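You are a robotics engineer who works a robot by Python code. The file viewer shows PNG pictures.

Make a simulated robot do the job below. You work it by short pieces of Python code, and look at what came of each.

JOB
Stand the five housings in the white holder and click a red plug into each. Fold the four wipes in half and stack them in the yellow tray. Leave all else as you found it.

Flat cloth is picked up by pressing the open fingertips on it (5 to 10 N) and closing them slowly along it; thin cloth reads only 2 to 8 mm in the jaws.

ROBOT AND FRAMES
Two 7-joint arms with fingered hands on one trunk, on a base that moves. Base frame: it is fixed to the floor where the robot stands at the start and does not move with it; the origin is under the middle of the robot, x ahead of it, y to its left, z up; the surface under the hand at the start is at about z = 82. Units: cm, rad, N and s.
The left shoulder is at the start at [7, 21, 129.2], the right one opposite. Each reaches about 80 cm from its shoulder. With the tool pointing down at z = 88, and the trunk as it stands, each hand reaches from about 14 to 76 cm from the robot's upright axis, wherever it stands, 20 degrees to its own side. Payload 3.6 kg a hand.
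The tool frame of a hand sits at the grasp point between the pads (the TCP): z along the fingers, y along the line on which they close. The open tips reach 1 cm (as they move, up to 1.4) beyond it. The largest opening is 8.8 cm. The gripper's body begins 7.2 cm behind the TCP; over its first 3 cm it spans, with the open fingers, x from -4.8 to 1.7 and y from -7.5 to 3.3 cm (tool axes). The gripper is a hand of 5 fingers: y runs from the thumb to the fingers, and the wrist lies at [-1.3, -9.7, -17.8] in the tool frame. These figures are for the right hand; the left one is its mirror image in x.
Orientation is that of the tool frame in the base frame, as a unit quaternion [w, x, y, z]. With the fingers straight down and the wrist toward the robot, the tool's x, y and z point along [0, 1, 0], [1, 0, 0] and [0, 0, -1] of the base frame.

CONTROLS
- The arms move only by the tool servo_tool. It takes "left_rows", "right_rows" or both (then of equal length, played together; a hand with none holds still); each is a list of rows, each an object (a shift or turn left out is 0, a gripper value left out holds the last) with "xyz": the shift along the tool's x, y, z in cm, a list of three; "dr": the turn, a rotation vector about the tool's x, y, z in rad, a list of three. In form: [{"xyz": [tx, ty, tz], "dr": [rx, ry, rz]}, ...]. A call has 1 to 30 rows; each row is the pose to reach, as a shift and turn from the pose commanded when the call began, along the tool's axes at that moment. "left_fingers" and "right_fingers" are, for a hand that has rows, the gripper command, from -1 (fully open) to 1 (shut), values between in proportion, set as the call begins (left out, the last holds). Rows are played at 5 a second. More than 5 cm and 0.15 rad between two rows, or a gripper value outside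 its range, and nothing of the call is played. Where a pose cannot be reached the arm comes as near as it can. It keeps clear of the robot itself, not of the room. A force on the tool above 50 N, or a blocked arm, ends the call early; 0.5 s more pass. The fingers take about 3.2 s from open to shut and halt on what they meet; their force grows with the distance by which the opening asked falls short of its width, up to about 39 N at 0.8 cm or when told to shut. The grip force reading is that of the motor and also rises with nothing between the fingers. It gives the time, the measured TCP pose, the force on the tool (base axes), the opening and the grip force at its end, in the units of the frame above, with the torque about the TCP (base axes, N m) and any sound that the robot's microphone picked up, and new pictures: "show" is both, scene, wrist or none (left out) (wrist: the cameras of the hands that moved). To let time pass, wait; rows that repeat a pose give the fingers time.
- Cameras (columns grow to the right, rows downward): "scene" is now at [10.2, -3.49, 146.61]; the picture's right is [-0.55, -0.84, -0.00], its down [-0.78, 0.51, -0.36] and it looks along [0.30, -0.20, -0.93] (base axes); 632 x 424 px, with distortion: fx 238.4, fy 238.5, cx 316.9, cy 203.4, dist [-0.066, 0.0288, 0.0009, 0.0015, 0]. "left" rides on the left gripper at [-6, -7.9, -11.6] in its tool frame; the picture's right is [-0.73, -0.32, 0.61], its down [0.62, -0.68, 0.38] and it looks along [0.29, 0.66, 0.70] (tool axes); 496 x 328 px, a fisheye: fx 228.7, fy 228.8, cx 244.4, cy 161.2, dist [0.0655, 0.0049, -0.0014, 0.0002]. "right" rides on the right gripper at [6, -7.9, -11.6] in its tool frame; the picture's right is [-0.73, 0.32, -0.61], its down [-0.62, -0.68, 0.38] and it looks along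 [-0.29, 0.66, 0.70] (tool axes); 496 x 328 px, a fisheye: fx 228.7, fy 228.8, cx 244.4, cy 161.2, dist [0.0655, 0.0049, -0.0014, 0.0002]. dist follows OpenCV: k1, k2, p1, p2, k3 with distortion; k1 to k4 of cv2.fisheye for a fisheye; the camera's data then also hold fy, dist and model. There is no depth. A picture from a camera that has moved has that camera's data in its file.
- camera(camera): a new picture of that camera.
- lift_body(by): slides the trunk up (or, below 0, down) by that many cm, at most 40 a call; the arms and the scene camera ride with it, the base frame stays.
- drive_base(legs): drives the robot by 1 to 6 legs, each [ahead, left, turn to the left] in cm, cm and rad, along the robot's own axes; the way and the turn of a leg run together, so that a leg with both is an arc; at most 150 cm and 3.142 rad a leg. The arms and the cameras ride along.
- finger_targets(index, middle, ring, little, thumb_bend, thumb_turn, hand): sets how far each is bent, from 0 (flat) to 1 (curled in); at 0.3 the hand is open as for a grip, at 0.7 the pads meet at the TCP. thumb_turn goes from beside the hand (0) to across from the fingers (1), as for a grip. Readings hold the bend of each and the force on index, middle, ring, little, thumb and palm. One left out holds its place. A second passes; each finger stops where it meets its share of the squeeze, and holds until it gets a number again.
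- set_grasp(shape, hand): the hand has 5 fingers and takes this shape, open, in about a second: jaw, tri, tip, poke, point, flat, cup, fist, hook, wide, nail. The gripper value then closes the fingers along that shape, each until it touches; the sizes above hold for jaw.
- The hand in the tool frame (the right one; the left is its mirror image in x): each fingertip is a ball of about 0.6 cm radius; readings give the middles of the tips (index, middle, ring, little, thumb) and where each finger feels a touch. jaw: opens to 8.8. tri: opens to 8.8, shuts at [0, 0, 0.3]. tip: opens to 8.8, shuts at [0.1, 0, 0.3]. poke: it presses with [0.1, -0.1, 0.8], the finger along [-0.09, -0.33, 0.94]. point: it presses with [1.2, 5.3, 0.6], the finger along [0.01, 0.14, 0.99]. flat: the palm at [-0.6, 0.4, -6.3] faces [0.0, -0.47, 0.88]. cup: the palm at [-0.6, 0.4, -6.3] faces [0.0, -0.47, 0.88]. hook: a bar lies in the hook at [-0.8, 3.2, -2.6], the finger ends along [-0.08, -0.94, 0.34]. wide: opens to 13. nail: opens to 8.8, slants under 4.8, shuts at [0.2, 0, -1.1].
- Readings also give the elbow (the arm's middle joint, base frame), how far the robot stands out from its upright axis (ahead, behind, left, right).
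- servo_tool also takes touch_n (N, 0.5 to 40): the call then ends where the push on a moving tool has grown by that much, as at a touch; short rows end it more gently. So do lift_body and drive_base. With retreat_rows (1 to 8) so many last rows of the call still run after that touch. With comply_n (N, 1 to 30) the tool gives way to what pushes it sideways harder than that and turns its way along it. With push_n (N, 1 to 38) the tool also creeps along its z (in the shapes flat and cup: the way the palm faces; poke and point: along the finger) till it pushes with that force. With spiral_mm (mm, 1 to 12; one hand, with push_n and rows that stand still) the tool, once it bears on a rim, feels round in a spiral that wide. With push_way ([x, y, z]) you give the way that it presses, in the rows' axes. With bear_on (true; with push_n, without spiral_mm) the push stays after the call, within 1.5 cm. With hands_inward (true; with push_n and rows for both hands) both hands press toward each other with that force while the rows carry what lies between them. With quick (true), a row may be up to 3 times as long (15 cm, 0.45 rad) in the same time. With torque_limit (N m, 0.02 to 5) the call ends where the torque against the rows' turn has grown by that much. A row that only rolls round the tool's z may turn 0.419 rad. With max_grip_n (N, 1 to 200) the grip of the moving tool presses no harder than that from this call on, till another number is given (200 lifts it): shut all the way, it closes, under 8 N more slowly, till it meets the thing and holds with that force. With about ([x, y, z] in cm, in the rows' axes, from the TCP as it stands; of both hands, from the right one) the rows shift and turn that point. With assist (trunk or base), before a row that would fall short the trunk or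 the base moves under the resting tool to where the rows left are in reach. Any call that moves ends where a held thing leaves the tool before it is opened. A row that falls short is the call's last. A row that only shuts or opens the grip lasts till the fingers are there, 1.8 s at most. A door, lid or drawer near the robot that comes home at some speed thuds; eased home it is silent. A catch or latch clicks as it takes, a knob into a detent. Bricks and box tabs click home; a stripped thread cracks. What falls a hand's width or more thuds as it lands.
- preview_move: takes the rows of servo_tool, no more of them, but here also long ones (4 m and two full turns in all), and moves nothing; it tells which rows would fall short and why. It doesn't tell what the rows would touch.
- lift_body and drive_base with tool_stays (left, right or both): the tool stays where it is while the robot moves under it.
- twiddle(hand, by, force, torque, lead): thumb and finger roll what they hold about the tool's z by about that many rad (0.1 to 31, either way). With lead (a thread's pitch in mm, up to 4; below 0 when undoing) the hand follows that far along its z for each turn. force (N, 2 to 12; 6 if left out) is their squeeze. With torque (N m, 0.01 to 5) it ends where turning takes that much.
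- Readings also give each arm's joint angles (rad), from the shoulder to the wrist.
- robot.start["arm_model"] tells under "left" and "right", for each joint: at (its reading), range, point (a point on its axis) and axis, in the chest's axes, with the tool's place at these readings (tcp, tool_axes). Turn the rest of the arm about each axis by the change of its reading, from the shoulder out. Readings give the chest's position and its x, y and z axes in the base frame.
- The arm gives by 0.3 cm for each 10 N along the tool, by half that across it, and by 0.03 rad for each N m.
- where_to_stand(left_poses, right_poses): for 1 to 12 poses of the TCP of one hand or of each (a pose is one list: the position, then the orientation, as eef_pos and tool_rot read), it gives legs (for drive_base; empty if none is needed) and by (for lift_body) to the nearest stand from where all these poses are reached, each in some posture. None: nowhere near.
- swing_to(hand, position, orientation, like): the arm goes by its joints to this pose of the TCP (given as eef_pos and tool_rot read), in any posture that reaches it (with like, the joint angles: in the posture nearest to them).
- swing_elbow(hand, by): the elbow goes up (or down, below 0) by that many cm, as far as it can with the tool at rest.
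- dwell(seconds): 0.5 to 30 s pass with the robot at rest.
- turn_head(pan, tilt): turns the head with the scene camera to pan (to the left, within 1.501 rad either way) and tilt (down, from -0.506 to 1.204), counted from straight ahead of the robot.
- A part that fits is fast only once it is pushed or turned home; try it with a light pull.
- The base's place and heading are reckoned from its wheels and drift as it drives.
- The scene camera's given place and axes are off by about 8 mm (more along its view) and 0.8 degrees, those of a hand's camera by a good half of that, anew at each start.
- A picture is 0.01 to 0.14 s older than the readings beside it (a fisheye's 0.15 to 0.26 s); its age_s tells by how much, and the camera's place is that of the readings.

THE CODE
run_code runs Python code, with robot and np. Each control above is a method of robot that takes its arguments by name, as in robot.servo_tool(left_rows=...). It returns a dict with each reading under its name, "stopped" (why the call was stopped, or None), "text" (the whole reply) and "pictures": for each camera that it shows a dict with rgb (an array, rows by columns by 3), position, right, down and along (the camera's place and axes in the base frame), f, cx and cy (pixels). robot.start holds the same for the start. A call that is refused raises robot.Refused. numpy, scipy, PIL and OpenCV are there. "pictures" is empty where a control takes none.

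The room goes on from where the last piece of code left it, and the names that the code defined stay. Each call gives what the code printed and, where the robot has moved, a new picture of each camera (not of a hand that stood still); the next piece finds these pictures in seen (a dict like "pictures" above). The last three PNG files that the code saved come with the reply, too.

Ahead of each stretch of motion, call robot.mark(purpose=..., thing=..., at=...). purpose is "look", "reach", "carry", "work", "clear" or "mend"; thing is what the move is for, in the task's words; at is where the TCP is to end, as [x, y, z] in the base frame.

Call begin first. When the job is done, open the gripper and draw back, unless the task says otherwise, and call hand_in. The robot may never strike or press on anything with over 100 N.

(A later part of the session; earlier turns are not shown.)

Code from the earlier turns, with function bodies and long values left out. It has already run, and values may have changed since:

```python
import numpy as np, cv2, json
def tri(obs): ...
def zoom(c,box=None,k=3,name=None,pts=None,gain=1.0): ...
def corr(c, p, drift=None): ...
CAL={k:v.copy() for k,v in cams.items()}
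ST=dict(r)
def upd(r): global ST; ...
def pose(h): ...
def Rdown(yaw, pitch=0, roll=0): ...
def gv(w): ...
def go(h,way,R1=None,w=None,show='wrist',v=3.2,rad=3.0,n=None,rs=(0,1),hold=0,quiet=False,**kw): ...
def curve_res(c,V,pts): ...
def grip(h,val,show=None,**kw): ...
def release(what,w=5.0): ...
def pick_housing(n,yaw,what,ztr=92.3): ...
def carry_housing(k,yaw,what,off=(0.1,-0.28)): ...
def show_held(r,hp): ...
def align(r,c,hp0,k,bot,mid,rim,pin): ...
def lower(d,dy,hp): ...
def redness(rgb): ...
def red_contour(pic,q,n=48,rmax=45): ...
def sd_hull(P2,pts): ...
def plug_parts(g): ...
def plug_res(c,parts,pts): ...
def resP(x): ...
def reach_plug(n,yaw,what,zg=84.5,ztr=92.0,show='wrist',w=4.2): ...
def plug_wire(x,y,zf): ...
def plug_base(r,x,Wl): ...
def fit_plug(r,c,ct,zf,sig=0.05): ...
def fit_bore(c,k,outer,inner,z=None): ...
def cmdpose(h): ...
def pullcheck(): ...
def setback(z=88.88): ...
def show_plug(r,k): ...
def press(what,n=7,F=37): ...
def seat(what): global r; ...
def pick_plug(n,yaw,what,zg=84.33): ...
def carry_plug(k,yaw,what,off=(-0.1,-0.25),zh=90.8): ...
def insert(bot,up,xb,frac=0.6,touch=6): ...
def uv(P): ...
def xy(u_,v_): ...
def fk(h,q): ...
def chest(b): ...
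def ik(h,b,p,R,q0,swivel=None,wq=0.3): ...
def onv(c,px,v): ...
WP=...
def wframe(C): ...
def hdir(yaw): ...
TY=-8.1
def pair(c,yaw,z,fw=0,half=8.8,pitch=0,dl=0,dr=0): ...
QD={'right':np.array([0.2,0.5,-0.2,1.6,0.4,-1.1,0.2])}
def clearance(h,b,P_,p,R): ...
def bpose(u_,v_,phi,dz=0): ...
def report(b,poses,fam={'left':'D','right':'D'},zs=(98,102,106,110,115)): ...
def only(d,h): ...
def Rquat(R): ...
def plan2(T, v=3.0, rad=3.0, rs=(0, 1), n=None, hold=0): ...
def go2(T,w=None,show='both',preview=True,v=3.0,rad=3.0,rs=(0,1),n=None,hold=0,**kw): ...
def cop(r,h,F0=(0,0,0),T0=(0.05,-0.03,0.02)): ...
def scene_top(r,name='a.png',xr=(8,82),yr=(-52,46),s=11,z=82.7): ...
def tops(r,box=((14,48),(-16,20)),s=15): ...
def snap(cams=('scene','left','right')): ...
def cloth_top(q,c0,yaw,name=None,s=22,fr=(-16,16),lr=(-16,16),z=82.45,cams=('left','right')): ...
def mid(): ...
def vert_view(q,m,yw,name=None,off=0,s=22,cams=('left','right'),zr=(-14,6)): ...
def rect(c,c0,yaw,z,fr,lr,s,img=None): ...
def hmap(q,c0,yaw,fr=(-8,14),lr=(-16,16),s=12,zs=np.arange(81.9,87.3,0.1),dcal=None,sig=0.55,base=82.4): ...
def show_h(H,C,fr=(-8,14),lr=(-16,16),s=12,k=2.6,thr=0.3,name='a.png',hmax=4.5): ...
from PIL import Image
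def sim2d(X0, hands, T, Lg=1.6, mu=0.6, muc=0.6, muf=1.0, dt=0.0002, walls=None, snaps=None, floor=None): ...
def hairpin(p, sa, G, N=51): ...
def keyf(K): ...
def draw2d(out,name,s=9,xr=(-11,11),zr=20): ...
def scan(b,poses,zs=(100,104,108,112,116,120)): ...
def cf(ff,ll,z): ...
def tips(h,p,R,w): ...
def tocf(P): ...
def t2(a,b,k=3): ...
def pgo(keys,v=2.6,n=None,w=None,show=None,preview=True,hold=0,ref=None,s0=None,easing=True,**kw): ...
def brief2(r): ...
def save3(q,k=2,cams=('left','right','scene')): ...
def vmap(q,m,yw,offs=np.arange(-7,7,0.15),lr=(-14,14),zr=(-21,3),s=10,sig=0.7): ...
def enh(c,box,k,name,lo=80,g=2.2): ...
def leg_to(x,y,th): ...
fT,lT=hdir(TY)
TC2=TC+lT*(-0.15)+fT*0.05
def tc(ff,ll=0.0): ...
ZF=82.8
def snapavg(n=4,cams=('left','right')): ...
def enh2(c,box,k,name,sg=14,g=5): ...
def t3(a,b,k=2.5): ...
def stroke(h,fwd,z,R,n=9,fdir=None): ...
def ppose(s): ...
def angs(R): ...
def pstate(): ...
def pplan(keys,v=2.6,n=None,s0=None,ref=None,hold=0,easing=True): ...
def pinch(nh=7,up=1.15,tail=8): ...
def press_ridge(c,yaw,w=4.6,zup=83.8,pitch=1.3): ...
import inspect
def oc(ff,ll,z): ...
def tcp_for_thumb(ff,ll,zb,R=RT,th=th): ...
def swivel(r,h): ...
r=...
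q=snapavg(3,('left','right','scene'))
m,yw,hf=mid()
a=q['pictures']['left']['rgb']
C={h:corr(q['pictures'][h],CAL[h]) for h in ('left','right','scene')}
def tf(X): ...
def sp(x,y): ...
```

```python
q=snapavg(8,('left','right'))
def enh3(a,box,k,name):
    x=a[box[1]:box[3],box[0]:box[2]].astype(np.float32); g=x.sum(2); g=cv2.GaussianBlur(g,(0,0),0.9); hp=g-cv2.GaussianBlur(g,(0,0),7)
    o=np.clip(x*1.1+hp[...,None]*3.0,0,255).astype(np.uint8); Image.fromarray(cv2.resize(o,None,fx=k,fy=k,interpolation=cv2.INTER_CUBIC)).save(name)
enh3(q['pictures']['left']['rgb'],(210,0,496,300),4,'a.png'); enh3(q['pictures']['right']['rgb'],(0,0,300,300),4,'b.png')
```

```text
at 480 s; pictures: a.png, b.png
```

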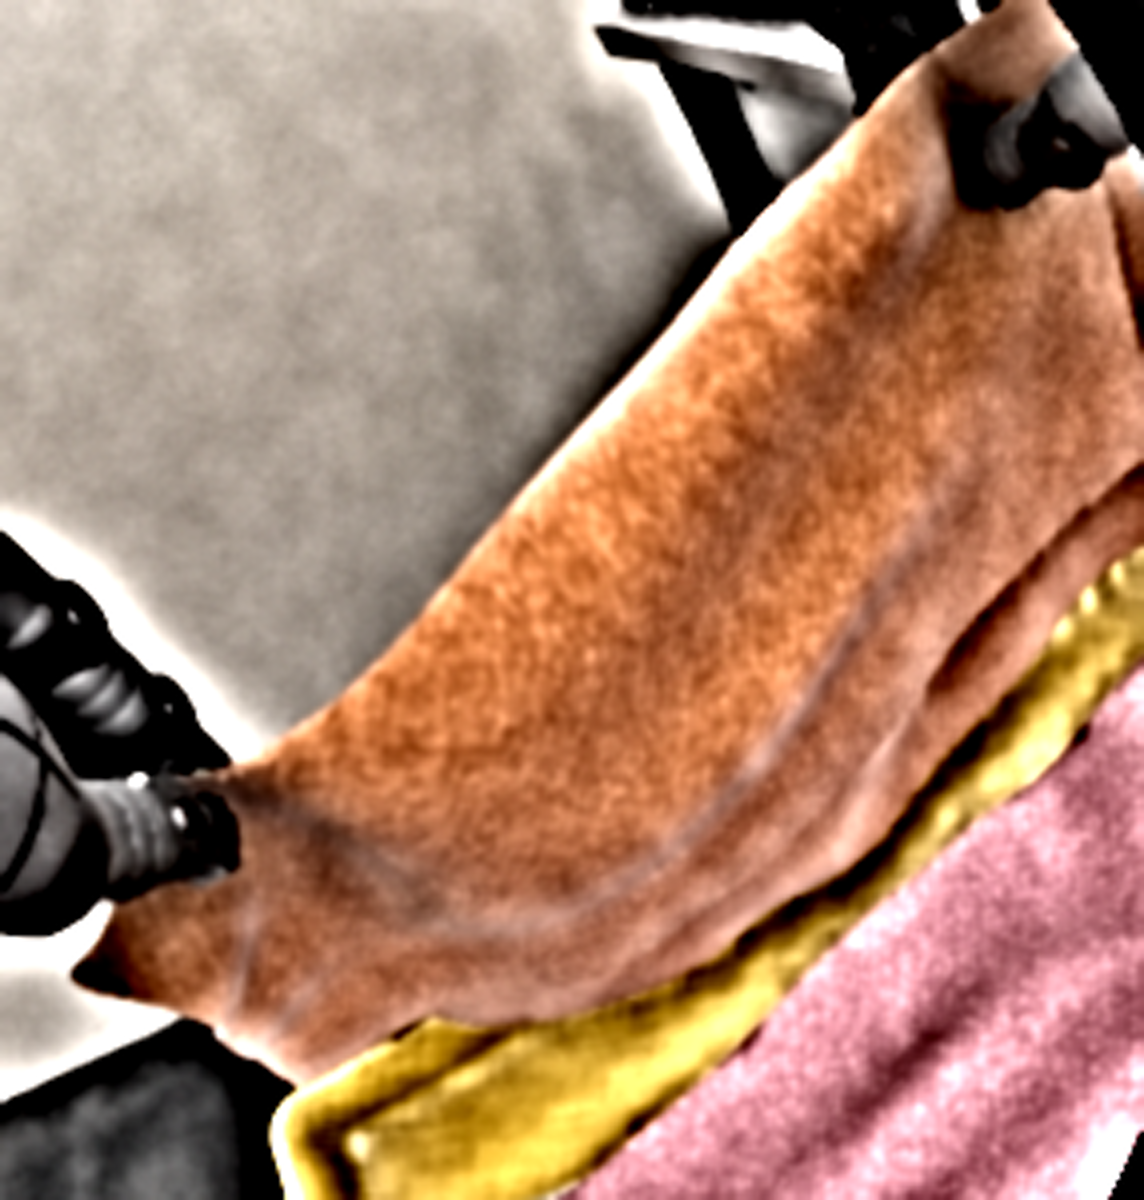

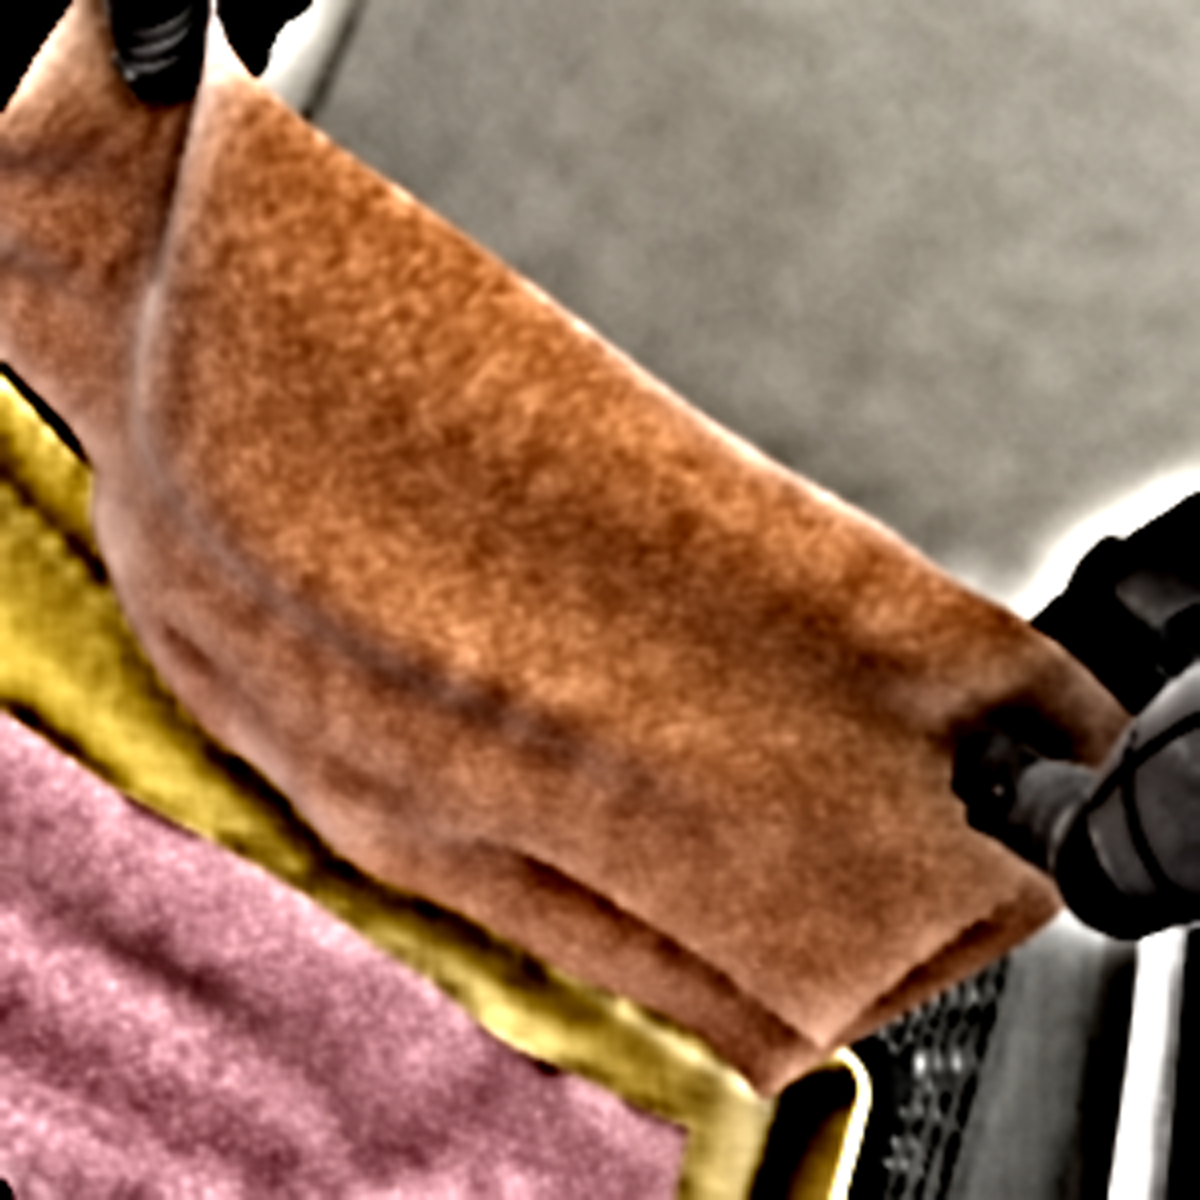

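```python
r=upd(robot.swing_elbow(hand='right',by=-6.5)); print(swivel(r,'right'),uv(np.array([r['right_elbow']])))
L0=-0.7
robot.mark(purpose='carry',thing='orange wipe',at=[float(tc(-4.1,L0)[0]),float(tc(-4.1,L0)[1]),ZF+3.9])
r=pgo([dict(c=tc(6.3,L0),z=ZF+14.3),dict(c=tc(6.1,L0),z=ZF+11.3,pitch=16),dict(c=tc(4.0,L0),z=ZF+10.2)],v=1.5)
q=snapavg(3,('left','right','scene')); save3(q,2,('left','right')); zoom(q['pictures']['scene'],(170,110,330,260),6,'b.png');
```

```text
(np.float64(-26.16818981976447), np.float64(13.055086628755097)) [ 25.531 -31.417 109.4  ]
t 483.8 stopped: None | state [57.8, -35.2, 93.0, -8.0, 16.1, 8.9, 0.9, -0.2, -0.2, 0.0]
  left [59.02, -26.34, 93.9] F [-0.5, -0.3, -0.5] T [0.05, -0.09, 0.07] w 0.0 g 20.2 j4 1.18 j6 -1.29 elbow uv [33.1, 13.1, 108.2]
  right [56.53, -43.98, 92.19] F [-0.2, -0.2, -1.0] T [0.03, -0.1, 0.04] w 1.03 g 19.9 j4 1.19 j6 -0.75 elbow uv [21.8, -32.0, 106.4]
  >> robot x, y, heading: [1.47, -0.12, -0.419]
  >> chest position: [1.73, -0.21, 129.67]
at 484 s; pictures: scene, right, left, left_o.png, right_o.png, b.png
```

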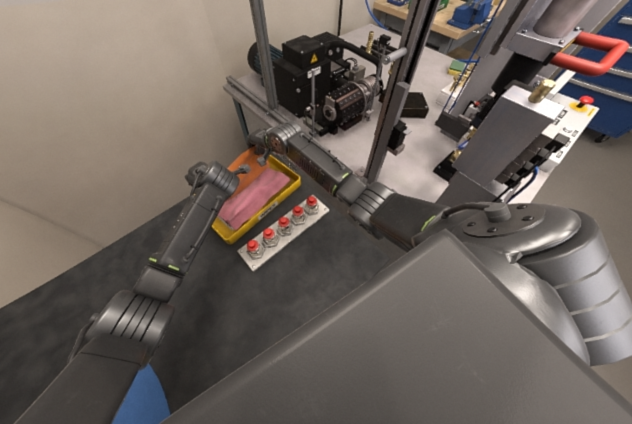

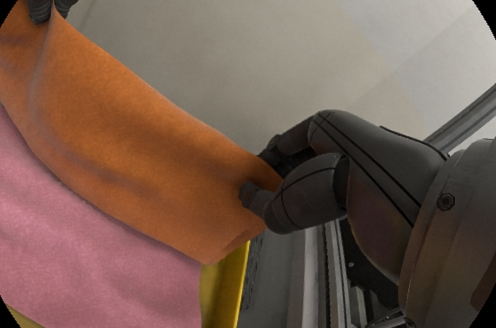

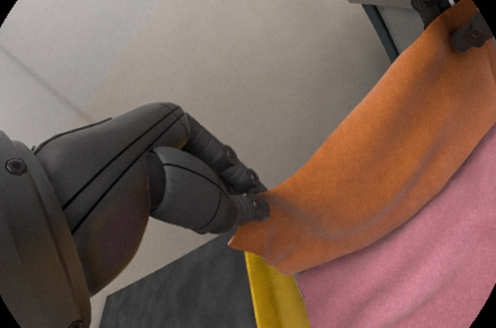

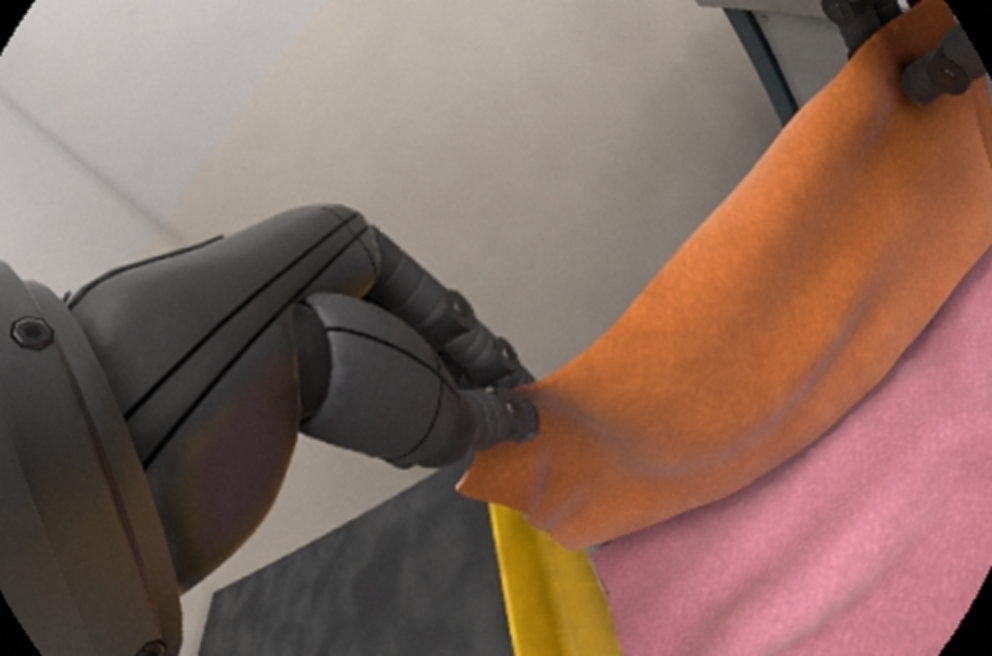

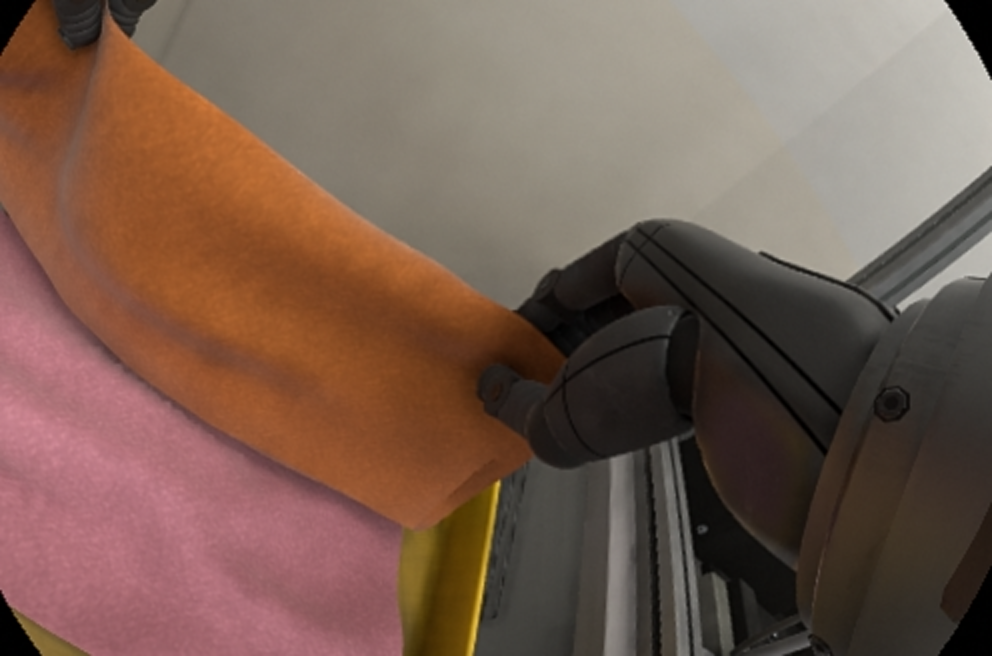

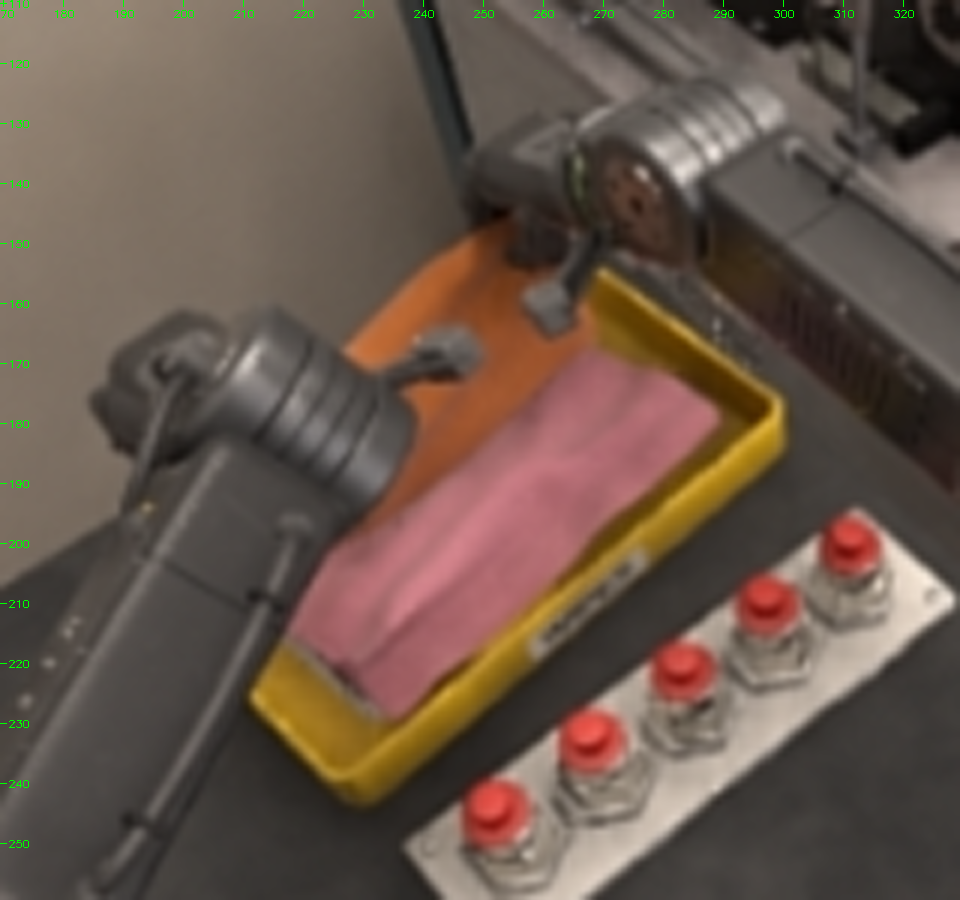

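```python
r=pgo([dict(c=tc(1.3,L0),z=ZF+8.6,dz=0.6,yaw=TY+1,ol=-1,or_=-1),dict(c=tc(-1.8,L0),z=ZF+6.1,dz=0.3,yaw=TY+2.5,ol=-2.5,or_=-2.5,pitch=15),dict(c=tc(-4.1,L0),z=ZF+4.0,dz=0.0,yaw=TY+4,ol=-4,or_=-4,pitch=14)],v=1.5)
q=snapavg(3,('left','right','scene')); save3(q,2,('left','right')); cloth_top(q,TC2,TY,'a.png',z=84.8,fr=(-12,12),lr=(-17,17),s=20);
```

```text
t 486.5 stopped: None | state [49.8, -34.1, 86.8, -4.3, 14.2, 8.9, 0.0, -3.6, -3.5, -0.1]
  left [50.47, -25.17, 86.77] F [0.1, 0.4, -0.1] T [0.01, 0.02, -0.02] w 0.0 g 20.0 j4 1.28 j6 -1.35 elbow uv [28.5, 13.9, 104.3]
  right [49.14, -42.97, 86.75] F [-0.2, -0.1, -1.1] T [0.03, -0.11, 0.0] w 1.03 g 20.8 j4 1.39 j6 -0.72 elbow uv [14.9, -33.5, 103.2]
  >> robot x, y, heading: [1.47, -0.12, -0.419]
  >> chest position: [1.7, -0.2, 129.61]
at 486 s; pictures: scene, right, left, left_o.png, right_o.png, a.png
```

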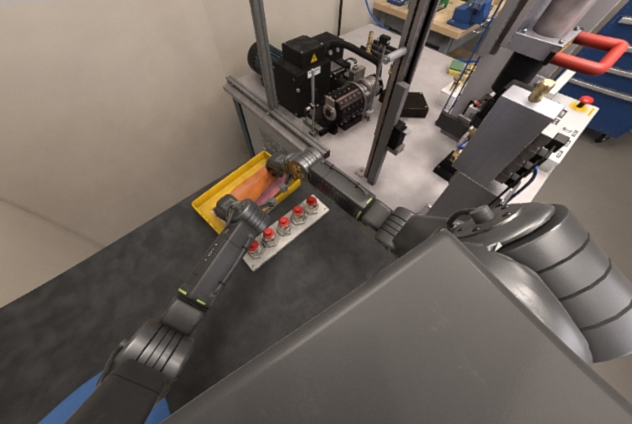

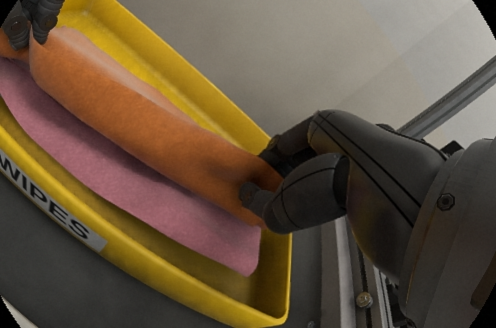

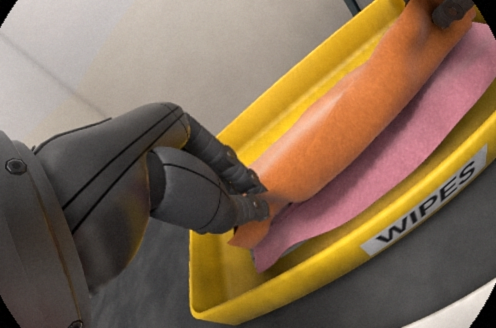

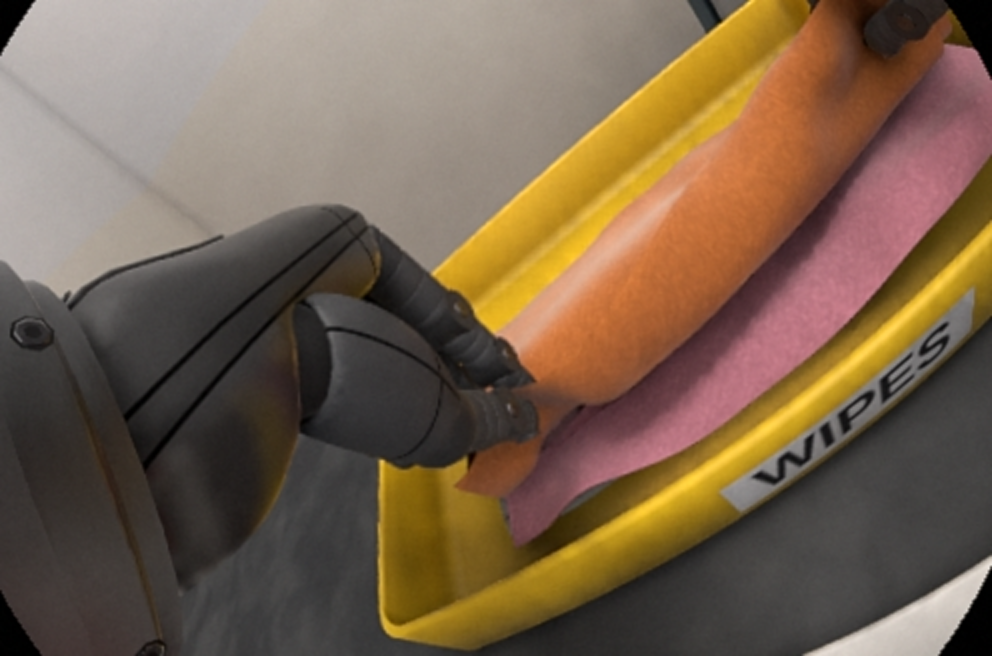

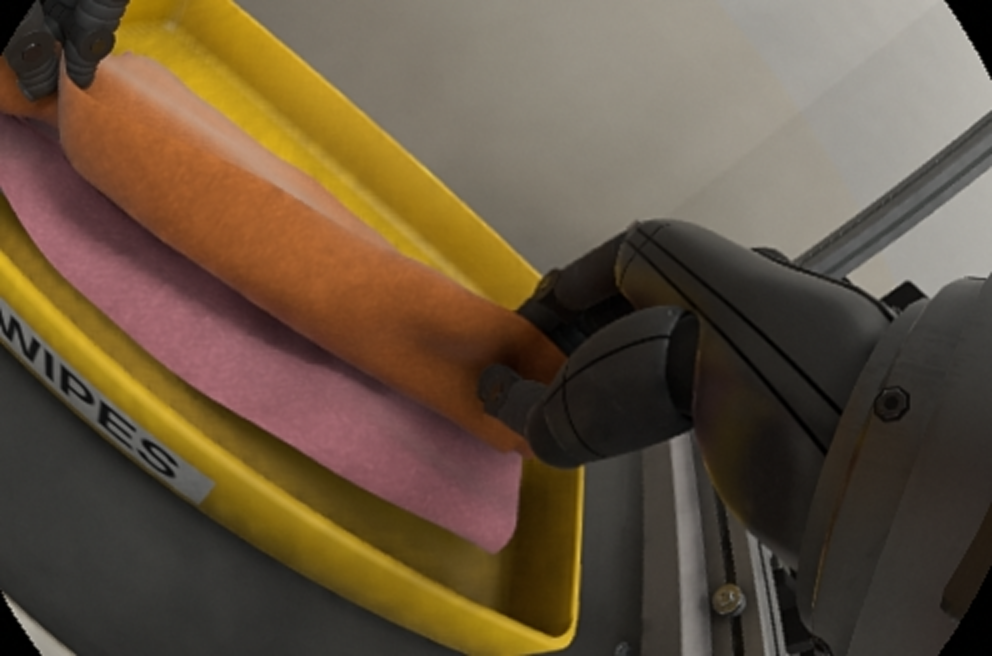

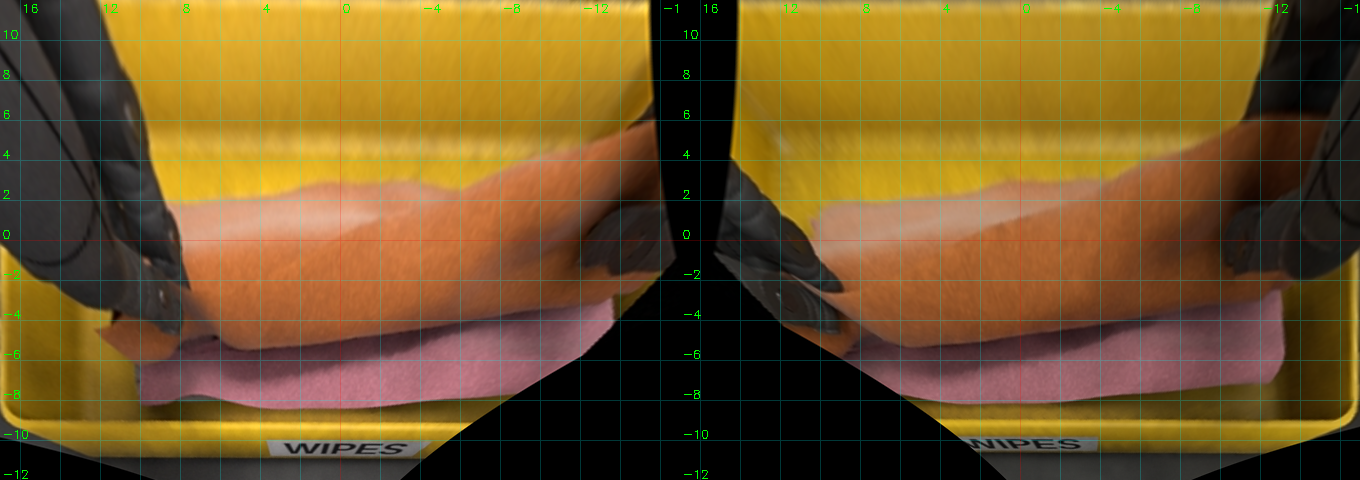

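```python
robot.mark(purpose='clear',thing='orange wipe',at=[float(tc(-5,L0)[0]),float(tc(-5,L0)[1]),ZF+9])
a,st=pplan([dict(c=tc(-4.5,L0),z=ZF+3.8,pitch=12),dict(c=tc(-5.7,L0),z=ZF+4.4,pitch=8),dict(c=tc(-6.4,L0),z=ZF+5.7,pitch=8),dict(c=tc(-5.8,L0),z=ZF+9.5,pitch=8,yaw=TY,ol=0,or_=0)],n=12)
for h in ('left','right'): a[h+'_rows']=[{}]+a[h+'_rows']; a[h+'_fingers']=gv(2.4)
print(robot.preview_move(left_rows=a['left_rows'],right_rows=a['right_rows'])['text'][:60])
r=upd(robot.servo_tool(**a)); brief2(r)
q=snapavg(3,('left','right','scene')); save3(q,2,('left','right')); cloth_top(q,TC2,TY,'a.png',z=84.5,fr=(-12,12),lr=(-17,17),s=20);
```

```text
every row is in reach
left fingertips at the last pose, as n
t 490.8 stopped: None | state [48.1, -33.8, 92.3, -8.2, 7.8, 8.9, -0.0, 0.4, 0.3, -0.0]
  left [49.41, -24.93, 92.29] F [-0.9, 0.6, -0.4] T [-0.09, -0.11, -0.02] w 2.44 g 0.0 j4 1.46 j6 -1.39 elbow uv [41.3, 13.8, 122.0]
  right [46.86, -42.62, 92.31] F [-0.1, -0.1, -1.3] T [0.0, -0.12, -0.03] w 2.67 g 0.0 j4 1.61 j6 -1.04 elbow uv [14.8, -35.0, 103.9]
  >> robot x, y, heading: [1.47, -0.12, -0.419]
  >> chest position: [1.74, -0.22, 129.6]
at 491 s; pictures: scene, right, left, left_o.png, right_o.png, a.png
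```

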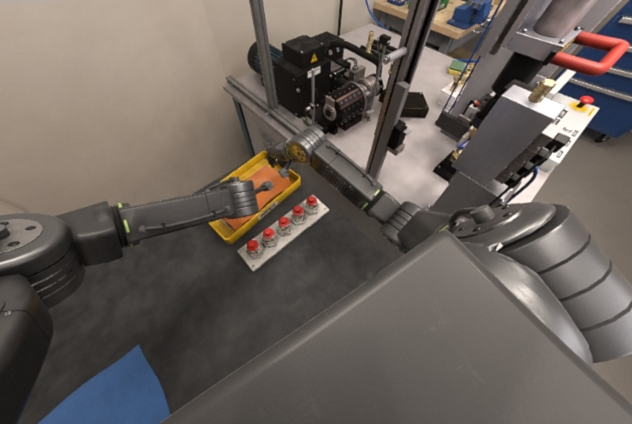

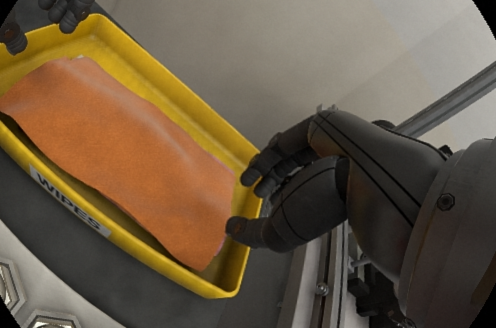

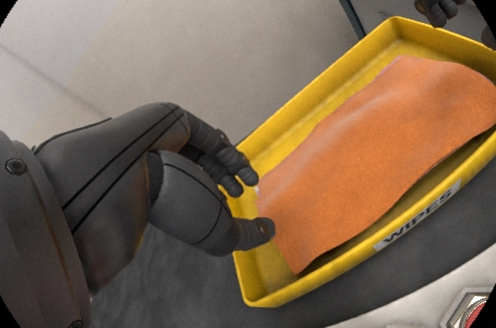

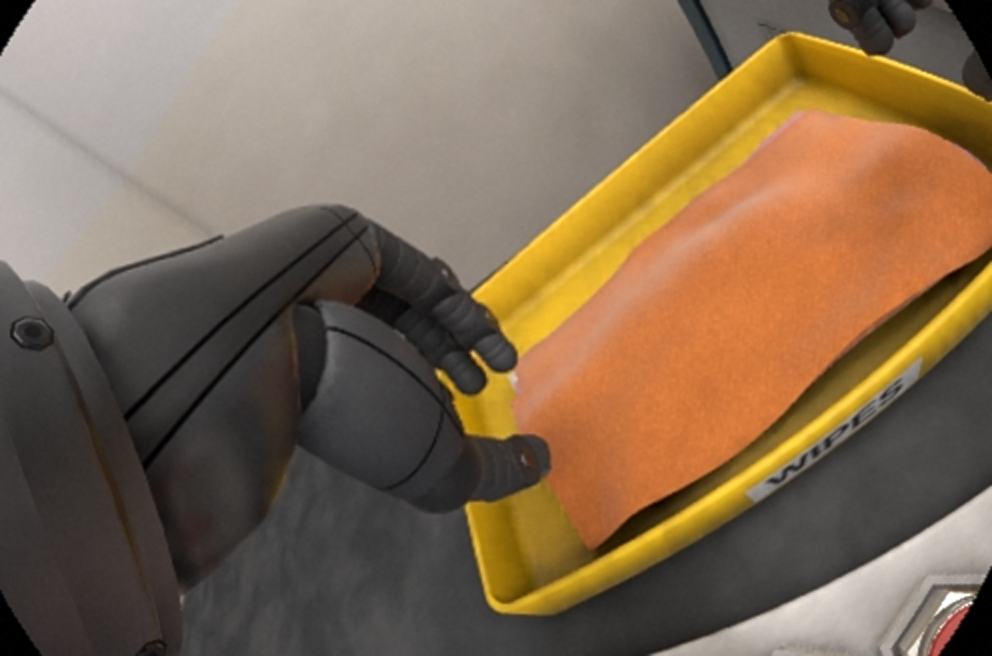

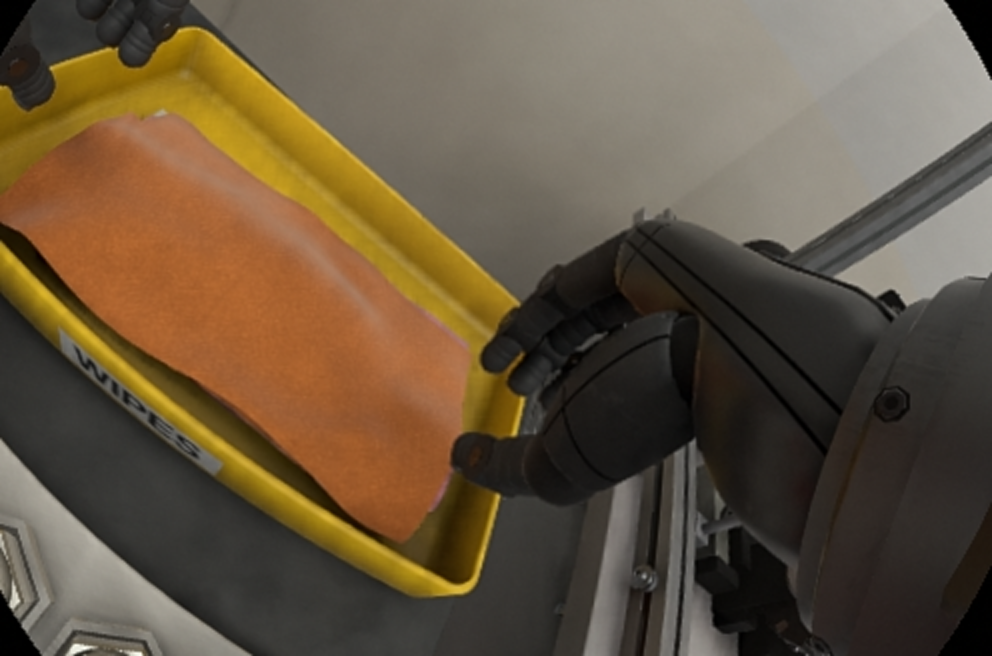

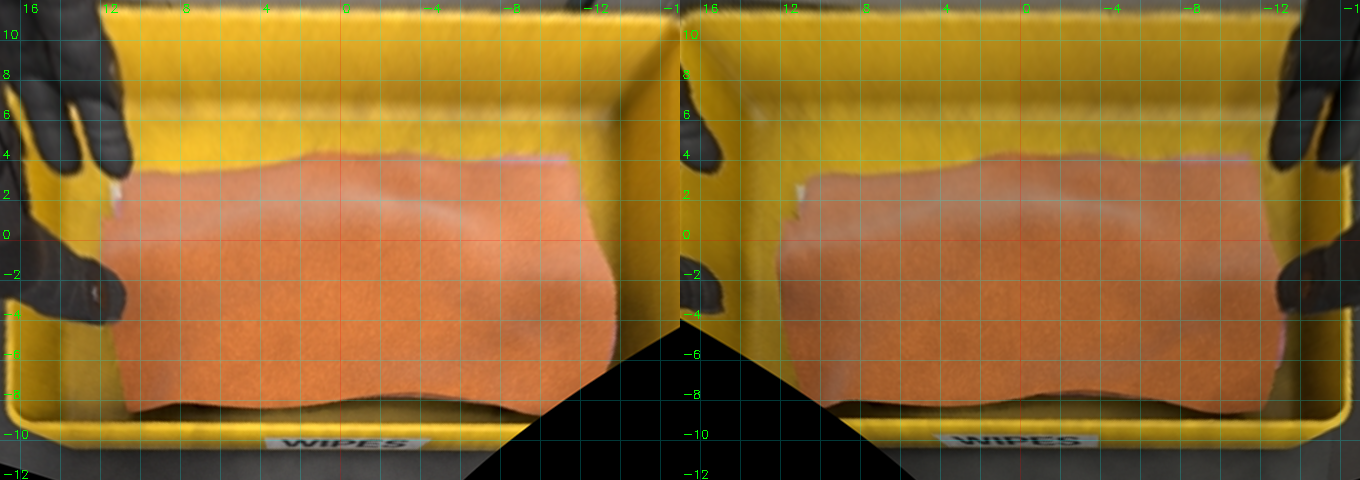

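```python
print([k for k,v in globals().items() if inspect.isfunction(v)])
print(WP['blue'])
scene_top(q,'a.png',xr=(10,82),yr=(-50,50),s=10)
print(robot.start['arm_model']['left'])
print(ST['left_joint angles'],ST['right_joint angles'],swivel(ST,'left'))
```

```text
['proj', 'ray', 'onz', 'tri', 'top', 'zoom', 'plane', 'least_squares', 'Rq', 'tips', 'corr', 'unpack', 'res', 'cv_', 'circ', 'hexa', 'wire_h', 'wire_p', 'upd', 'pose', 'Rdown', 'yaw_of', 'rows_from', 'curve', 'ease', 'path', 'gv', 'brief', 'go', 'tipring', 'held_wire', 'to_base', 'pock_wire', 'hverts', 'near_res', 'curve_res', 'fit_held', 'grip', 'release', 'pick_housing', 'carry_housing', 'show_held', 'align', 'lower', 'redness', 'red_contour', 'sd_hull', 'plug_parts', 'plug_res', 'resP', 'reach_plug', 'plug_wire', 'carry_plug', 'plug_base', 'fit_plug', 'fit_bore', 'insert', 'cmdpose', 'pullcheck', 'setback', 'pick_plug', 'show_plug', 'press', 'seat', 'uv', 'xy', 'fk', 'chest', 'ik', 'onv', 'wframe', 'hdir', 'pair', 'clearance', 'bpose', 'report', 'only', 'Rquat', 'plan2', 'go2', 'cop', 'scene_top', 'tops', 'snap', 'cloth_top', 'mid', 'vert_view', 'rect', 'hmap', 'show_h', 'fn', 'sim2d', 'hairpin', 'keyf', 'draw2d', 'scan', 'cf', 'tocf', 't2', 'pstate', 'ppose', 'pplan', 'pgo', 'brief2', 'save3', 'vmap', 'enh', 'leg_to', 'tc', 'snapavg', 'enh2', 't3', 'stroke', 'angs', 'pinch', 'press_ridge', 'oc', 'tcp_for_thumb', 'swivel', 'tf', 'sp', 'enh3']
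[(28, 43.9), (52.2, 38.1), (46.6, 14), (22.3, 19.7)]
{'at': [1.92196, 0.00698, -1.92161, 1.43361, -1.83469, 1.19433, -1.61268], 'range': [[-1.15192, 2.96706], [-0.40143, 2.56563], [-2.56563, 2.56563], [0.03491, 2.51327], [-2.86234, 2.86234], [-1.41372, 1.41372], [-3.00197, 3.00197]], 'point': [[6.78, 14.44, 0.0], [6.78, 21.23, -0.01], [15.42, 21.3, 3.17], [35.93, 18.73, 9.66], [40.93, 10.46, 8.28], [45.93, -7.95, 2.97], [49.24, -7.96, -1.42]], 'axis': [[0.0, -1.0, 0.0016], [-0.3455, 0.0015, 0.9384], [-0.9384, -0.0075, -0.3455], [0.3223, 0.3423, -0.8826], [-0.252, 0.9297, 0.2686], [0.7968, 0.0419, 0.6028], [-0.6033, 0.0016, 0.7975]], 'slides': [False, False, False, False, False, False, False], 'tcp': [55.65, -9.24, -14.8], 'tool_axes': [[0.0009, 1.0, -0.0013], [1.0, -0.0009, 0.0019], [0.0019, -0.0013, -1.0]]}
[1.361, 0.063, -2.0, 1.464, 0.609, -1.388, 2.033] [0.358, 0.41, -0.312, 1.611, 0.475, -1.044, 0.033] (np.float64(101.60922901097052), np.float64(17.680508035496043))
at 491 s; pictures: a.png
```

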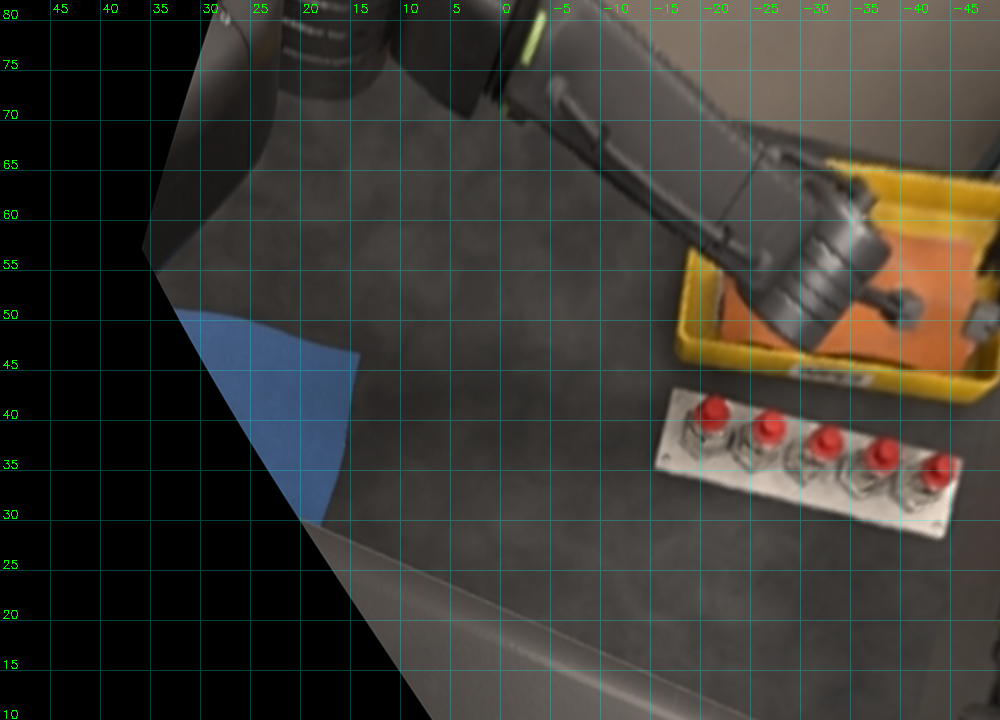

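```python
b=(1.47,-0.12,-0.419,0.45)
cB=np.mean(np.array(WP['blue'],float),0); print(cB,uv(cB[None,:]))
cT=xy(50.5,11.3); d2=(cT-cB); dist=np.linalg.norm(d2); d2/=dist; k0=cB+d2*12.3; k1=k0+d2*dist
print(cT,dist,uv(np.array([k0,k1])))
th=np.array([0,-3.6,0.33])
for yaw in (-25,-10,5):
  for pit in (12,18):
    R_=Rdown(yaw,pit); print(yaw,pit)
    for k in (k0,k1):
        scan(b,{'left':(np.r_[k,82.95]-R_@th,R_)},zs=(100,106,110,114))
```

```text
[37.275 28.925] [29.299 36.981]
[51.738 -1.072] 33.30161108032638 [[37.13  27.496]
 [58.33   1.815]]
-25 12
   left z101 u4 v14 j4 2.1 j6 -1.06 tab 11 | z101 u2 v18 j4 2.1 j6 -0.97 tab 11 | z104 u-1 v32 j4 2.1 j6 -0.64 rail 6 | z108 u1 v40 j4 2.1 j6 -0.51 rail 3
   left z101 u22 v16 j4 1.4 j6 -0.79 tab 10 | z101 u22 v17 j4 1.4 j6 -0.80 tab 10 | z104 u29 v26 j4 1.4 j6 -0.86 tab 11 | z108 u33 v28 j4 1.4 j6 -0.87 tab 11
-25 18
   left z101 u3 v13 j4 2.0 j6 -1.01 tab 10 | z101 u1 v17 j4 2.1 j6 -0.89 tab 10 | z104 u-2 v30 j4 2.1 j6 -0.52 rail 8 | z108 u-0 v39 j4 2.1 j6 -0.37 rail 3
   left z100 u20 v16 j4 1.4 j6 -0.68 tab 10 | z100 u22 v20 j4 1.4 j6 -0.72 tab 10 | z104 u29 v27 j4 1.4 j6 -0.81 tab 10 | z108 u33 v29 j4 1.4 j6 -0.86 tab 10
-10 12
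   left z101 u2 v14 j4 2.1 j6 -0.85 tab 11 | z101 u1 v16 j4 2.1 j6 -0.83 tab 11 | z104 u-1 v32 j4 2.1 j6 -0.67 rail 6 | z108 u2 v40 j4 2.1 j6 -0.69 rail 3
   left z101 u22 v15 j4 1.3 j6 -0.90 tab 10 | z101 u22 v15 j4 1.3 j6 -0.91 tab 10 | z104 u29 v24 j4 1.3 j6 -1.07 hous 10 | z108 u34 v26 j4 1.3 j6 -1.10 hous 10
-10 18
   left z102 u1 v13 j4 2.1 j6 -0.73 tab 10 | z102 u0 v14 j4 2.1 j6 -0.72 tab 10 | z104 u-3 v29 j4 2.1 j6 -0.51 rail 8 | z108 u0 v39 j4 2.1 j6 -0.58 rail 3
   left z100 u21 v16 j4 1.4 j6 -0.81 hous 9 | z100 u22 v18 j4 1.4 j6 -0.87 hous 9 | z104 u29 v25 j4 1.4 j6 -1.06 hous 9 | z108 u34 v26 j4 1.4 j6 -1.12 hous 9
5 12
   left z102 u0 v16 j4 2.1 j6 -0.74 tab 11 | z102 u-0 v16 j4 2.1 j6 -0.74 tab 11 | z104 u-1 v32 j4 2.1 j6 -0.83 rail 6 | z108 u4 v41 j4 2.1 j6 -0.96 rail 2
   left z101 u23 v14 j4 1.3 j6 -1.06 hous 9 | z101 u23 v14 j4 1.3 j6 -1.07 hous 9 | z104 u30 v22 j4 1.3 j6 -1.26 hous 9 | z108 u34 v24 j4 1.3 j6 -1.30 hous 9
5 18
   left z102 u-1 v15 j4 2.1 j6 -0.57 tab 10 | z104 u-2 v30 j4 2.1 j6 -0.70 rail 7 | z108 u3 v40 j4 2.1 j6 -0.93 rail 2
   left z101 u22 v14 j4 1.3 j6 -1.01 hous 7 | z101 u22 v15 j4 1.3 j6 -1.03 hous 7 | z104 u30 v22 j4 1.3 j6 -1.28 hous 7 | z108 u34 v24 j4 1.3 j6 -1.34 hous 7
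at 491 s; pictures: none, as the robot has not moved
```

```python
RB=Rdown(-20,14); pB=np.r_[k0,82.95]-RB@th; hov=pB+np.array([0,0,7.0])
qn=np.array(ST['left_joint angles'])
for zz in (104,106,108):
    qg,e,P_=ik('left',b,hov,RB,QD['left'],swivel=zz-6); print(zz,qg.round(2),e,uv(P_[3][None,:]).round(1))
qg,e,P_=ik('left',b,hov,RB,QD['left'],swivel=100.5)
c0,Z=chest(b)
for t in np.linspace(0,1,11):
    q_=qn+(qg-qn)*t; tt,Rt,P_=fk('left',q_); P_=P_@Z.T+c0; tw=Z@tt+c0; cl=clearance('left',b,P_,tw,Z@Rt)
    print('%.1f'%t,uv(tw[None,:]).round(1),'elb',uv(P_[3][None,:]).round(1),{k:round(v,1) for k,v in cl.items()},np.round((Z@Rt)[:,2],2))
```

```text
104 [-0.35 -0.3   0.71  2.31  0.58 -1.16 -0.73] 0.003999664973225301 [  2.9  14.1 100.8]
106 [-0.37 -0.28  0.69  2.31  0.58 -1.14 -0.7 ] 0.0011783009627148622 [  2.4  14.9 100.8]
108 [-0.55 -0.01  0.5   2.31  0.54 -0.96 -0.37] 0.00017784841244360264 [ -1.2  23.3 102.1]
0.0 [ 54.  -12.2  92.6] elb [ 41.5  13.9 122. ] {'wall': np.float64(25.1), 'rail': np.float64(31.7), 'mach': np.float64(31.7), 'tab': np.float64(20.8), 'hous': np.float64(13.2)} [ 0.14 -0.02 -0.99]
0.1 [ 44.6 -19.9  93.3] elb [ 39.7  13.  117.6] {'wall': np.float64(25.1), 'rail': np.float64(31.6), 'mach': np.float64(28.4), 'tab': np.float64(23.6), 'hous': np.float64(16.5)} [-0.12 -0.07 -0.99]
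0.2 [ 38.2 -25.3  97.4] elb [ 37.4  12.5 113.5] {'wall': np.float64(25.1), 'rail': np.float64(31.0), 'mach': np.float64(27.3), 'tab': np.float64(23.1), 'hous': np.float64(20.8)} [-0.32 -0.14 -0.94]
0.3 [ 35.7 -28.  103.1] elb [ 34.5  12.2 109.8] {'wall': np.float64(25.1), 'rail': np.float64(30.2), 'mach': np.float64(28.3), 'tab': np.float64(19.4), 'hous': np.float64(21.5)} [-0.45 -0.25 -0.86]
0.4 [ 37.  -27.9 108.1] elb [ 31.1  12.3 106.5] {'wall': np.float64(25.1), 'rail': np.float64(28.9), 'mach': np.float64(31.6), 'tab': np.float64(16.1), 'hous': np.float64(20.9)} [-0.51 -0.38 -0.77]
0.5 [ 41.1 -24.8 110.9] elb [ 27.2  12.6 103.7] {'wall': np.float64(25.1), 'rail': np.float64(27.2), 'mach': np.float64(36.7), 'tab': np.float64(13.3), 'hous': np.float64(21.1)} [-0.49 -0.53 -0.69]
0.6 [ 46.2 -18.7 110.5] elb [ 22.8  13.1 101.5] {'wall': np.float64(25.1), 'rail': np.float64(25.5), 'mach': np.float64(43.4), 'tab': np.float64(11.1), 'hous': np.float64(22.0)} [-0.37 -0.66 -0.65]
0.7 [ 50.2  -9.8 106.8] elb [18.  13.8 99.9] {'wall': np.float64(25.1), 'rail': np.float64(23.5), 'mach': np.float64(51.1), 'tab': np.float64(9.5), 'hous': np.float64(23.3)} [-0.19 -0.72 -0.67]
0.8 [ 51.2   1.4 101.1] elb [12.7 14.6 99.2] {'wall': np.float64(25.1), 'rail': np.float64(22.0), 'mach': np.float64(56.1), 'tab': np.float64(8.9), 'hous': np.float64(26.1)} [ 0.02 -0.65 -0.76]
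0.9 [48.  14.1 95.1] elb [ 7.2 15.4 99.5] {'wall': np.float64(24.3), 'rail': np.float64(21.2), 'mach': np.float64(56.9), 'tab': np.float64(10.6), 'hous': np.float64(31.4)} [ 0.17 -0.43 -0.89]
1.0 [40.5 27.1 91.1] elb [  1.7  16.1 100.9] {'wall': np.float64(17.5), 'rail': np.float64(17.5), 'mach': np.float64(57.6), 'tab': np.float64(14.4), 'hous': np.float64(38.4)} [ 0.23 -0.08 -0.97]
at 491 s; pictures: none, as the robot has not moved
```

```python
robot.mark(purpose='reach',thing='blue wipe',at=[float(x) for x in pB])
pL,RL=pose('left')
r=go('left',[np.r_[xy(52,-3),94.5],np.r_[xy(49,8),93.5]],Rdown(-16,14),w=6.0,show=None,quiet=True); print(swivel(r,'left'),uv(np.array([r['left_elbow']])))
r=upd(robot.swing_elbow(hand='left',by=float(103.5-r['left_elbow'][2]))); brief2(r); print(swivel(r,'left'))
```

```text
(np.float64(115.67442812682738), np.float64(24.999123847777557)) [ 40.007  32.481 126.6  ]
t 495.5 stopped: None | state [48.2, -23.2, 92.9, -4.1, 10.8, 19.4, 0.6, -12.1, -3.8, 0.1]
  left [49.63, -3.78, 93.5] F [-0.5, 0.7, 0.2] T [-0.03, -0.01, -0.04] w 5.97 g 0.1 j4 2.18 j6 -1.33 elbow uv [19.7, 34.4, 103.6]
  right [46.86, -42.55, 92.32] F [-0.5, 0.0, -1.1] T [0.01, -0.15, -0.01] w 2.67 g 0.1 j4 1.61 j6 -1.04 elbow uv [14.9, -35.0, 104.0]
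  >> robot x, y, heading: [1.47, -0.12, -0.419]
  >> chest position: [1.69, -0.06, 129.65]
(np.float64(40.18407758569183), np.float64(25.090333835863706))
at 496 s; pictures: scene, left
```

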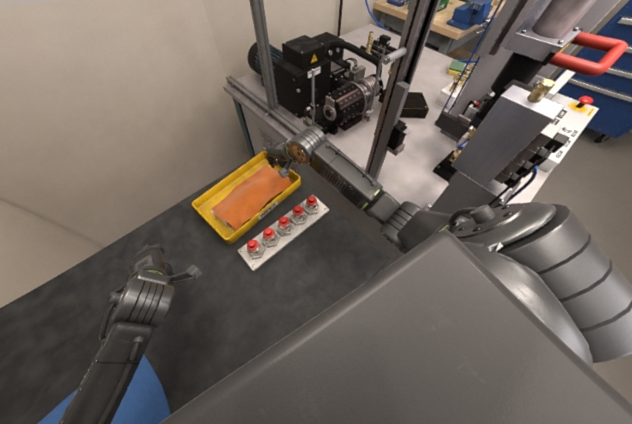

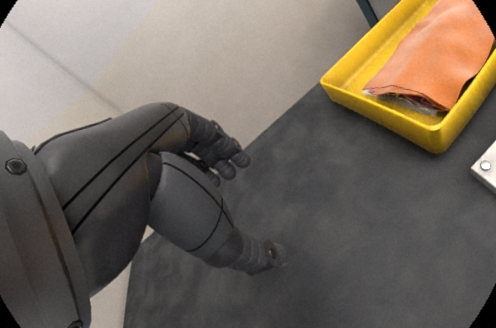

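```python
q=snapavg(6,('left',)); zoom(q['pictures']['left'],(340,40,480,150),8,'b.png',gain=1.2)
pL,RL=pose('left')
r=go('left',[np.r_[xy(44,20),89.5]],Rdown(-18,14),show=None,quiet=True); print(swivel(r,'left'),uv(np.array([r['left_elbow']])),r['left_joint angles'])
```

```text
(np.float64(73.27897634081528), np.float64(25.60627931191903)) [ 13.282  44.863 111.7  ] [-0.321, 0.984, -0.466, 2.244, -0.251, -0.963, 1.272]
at 498 s; pictures: scene, left, b.png
```

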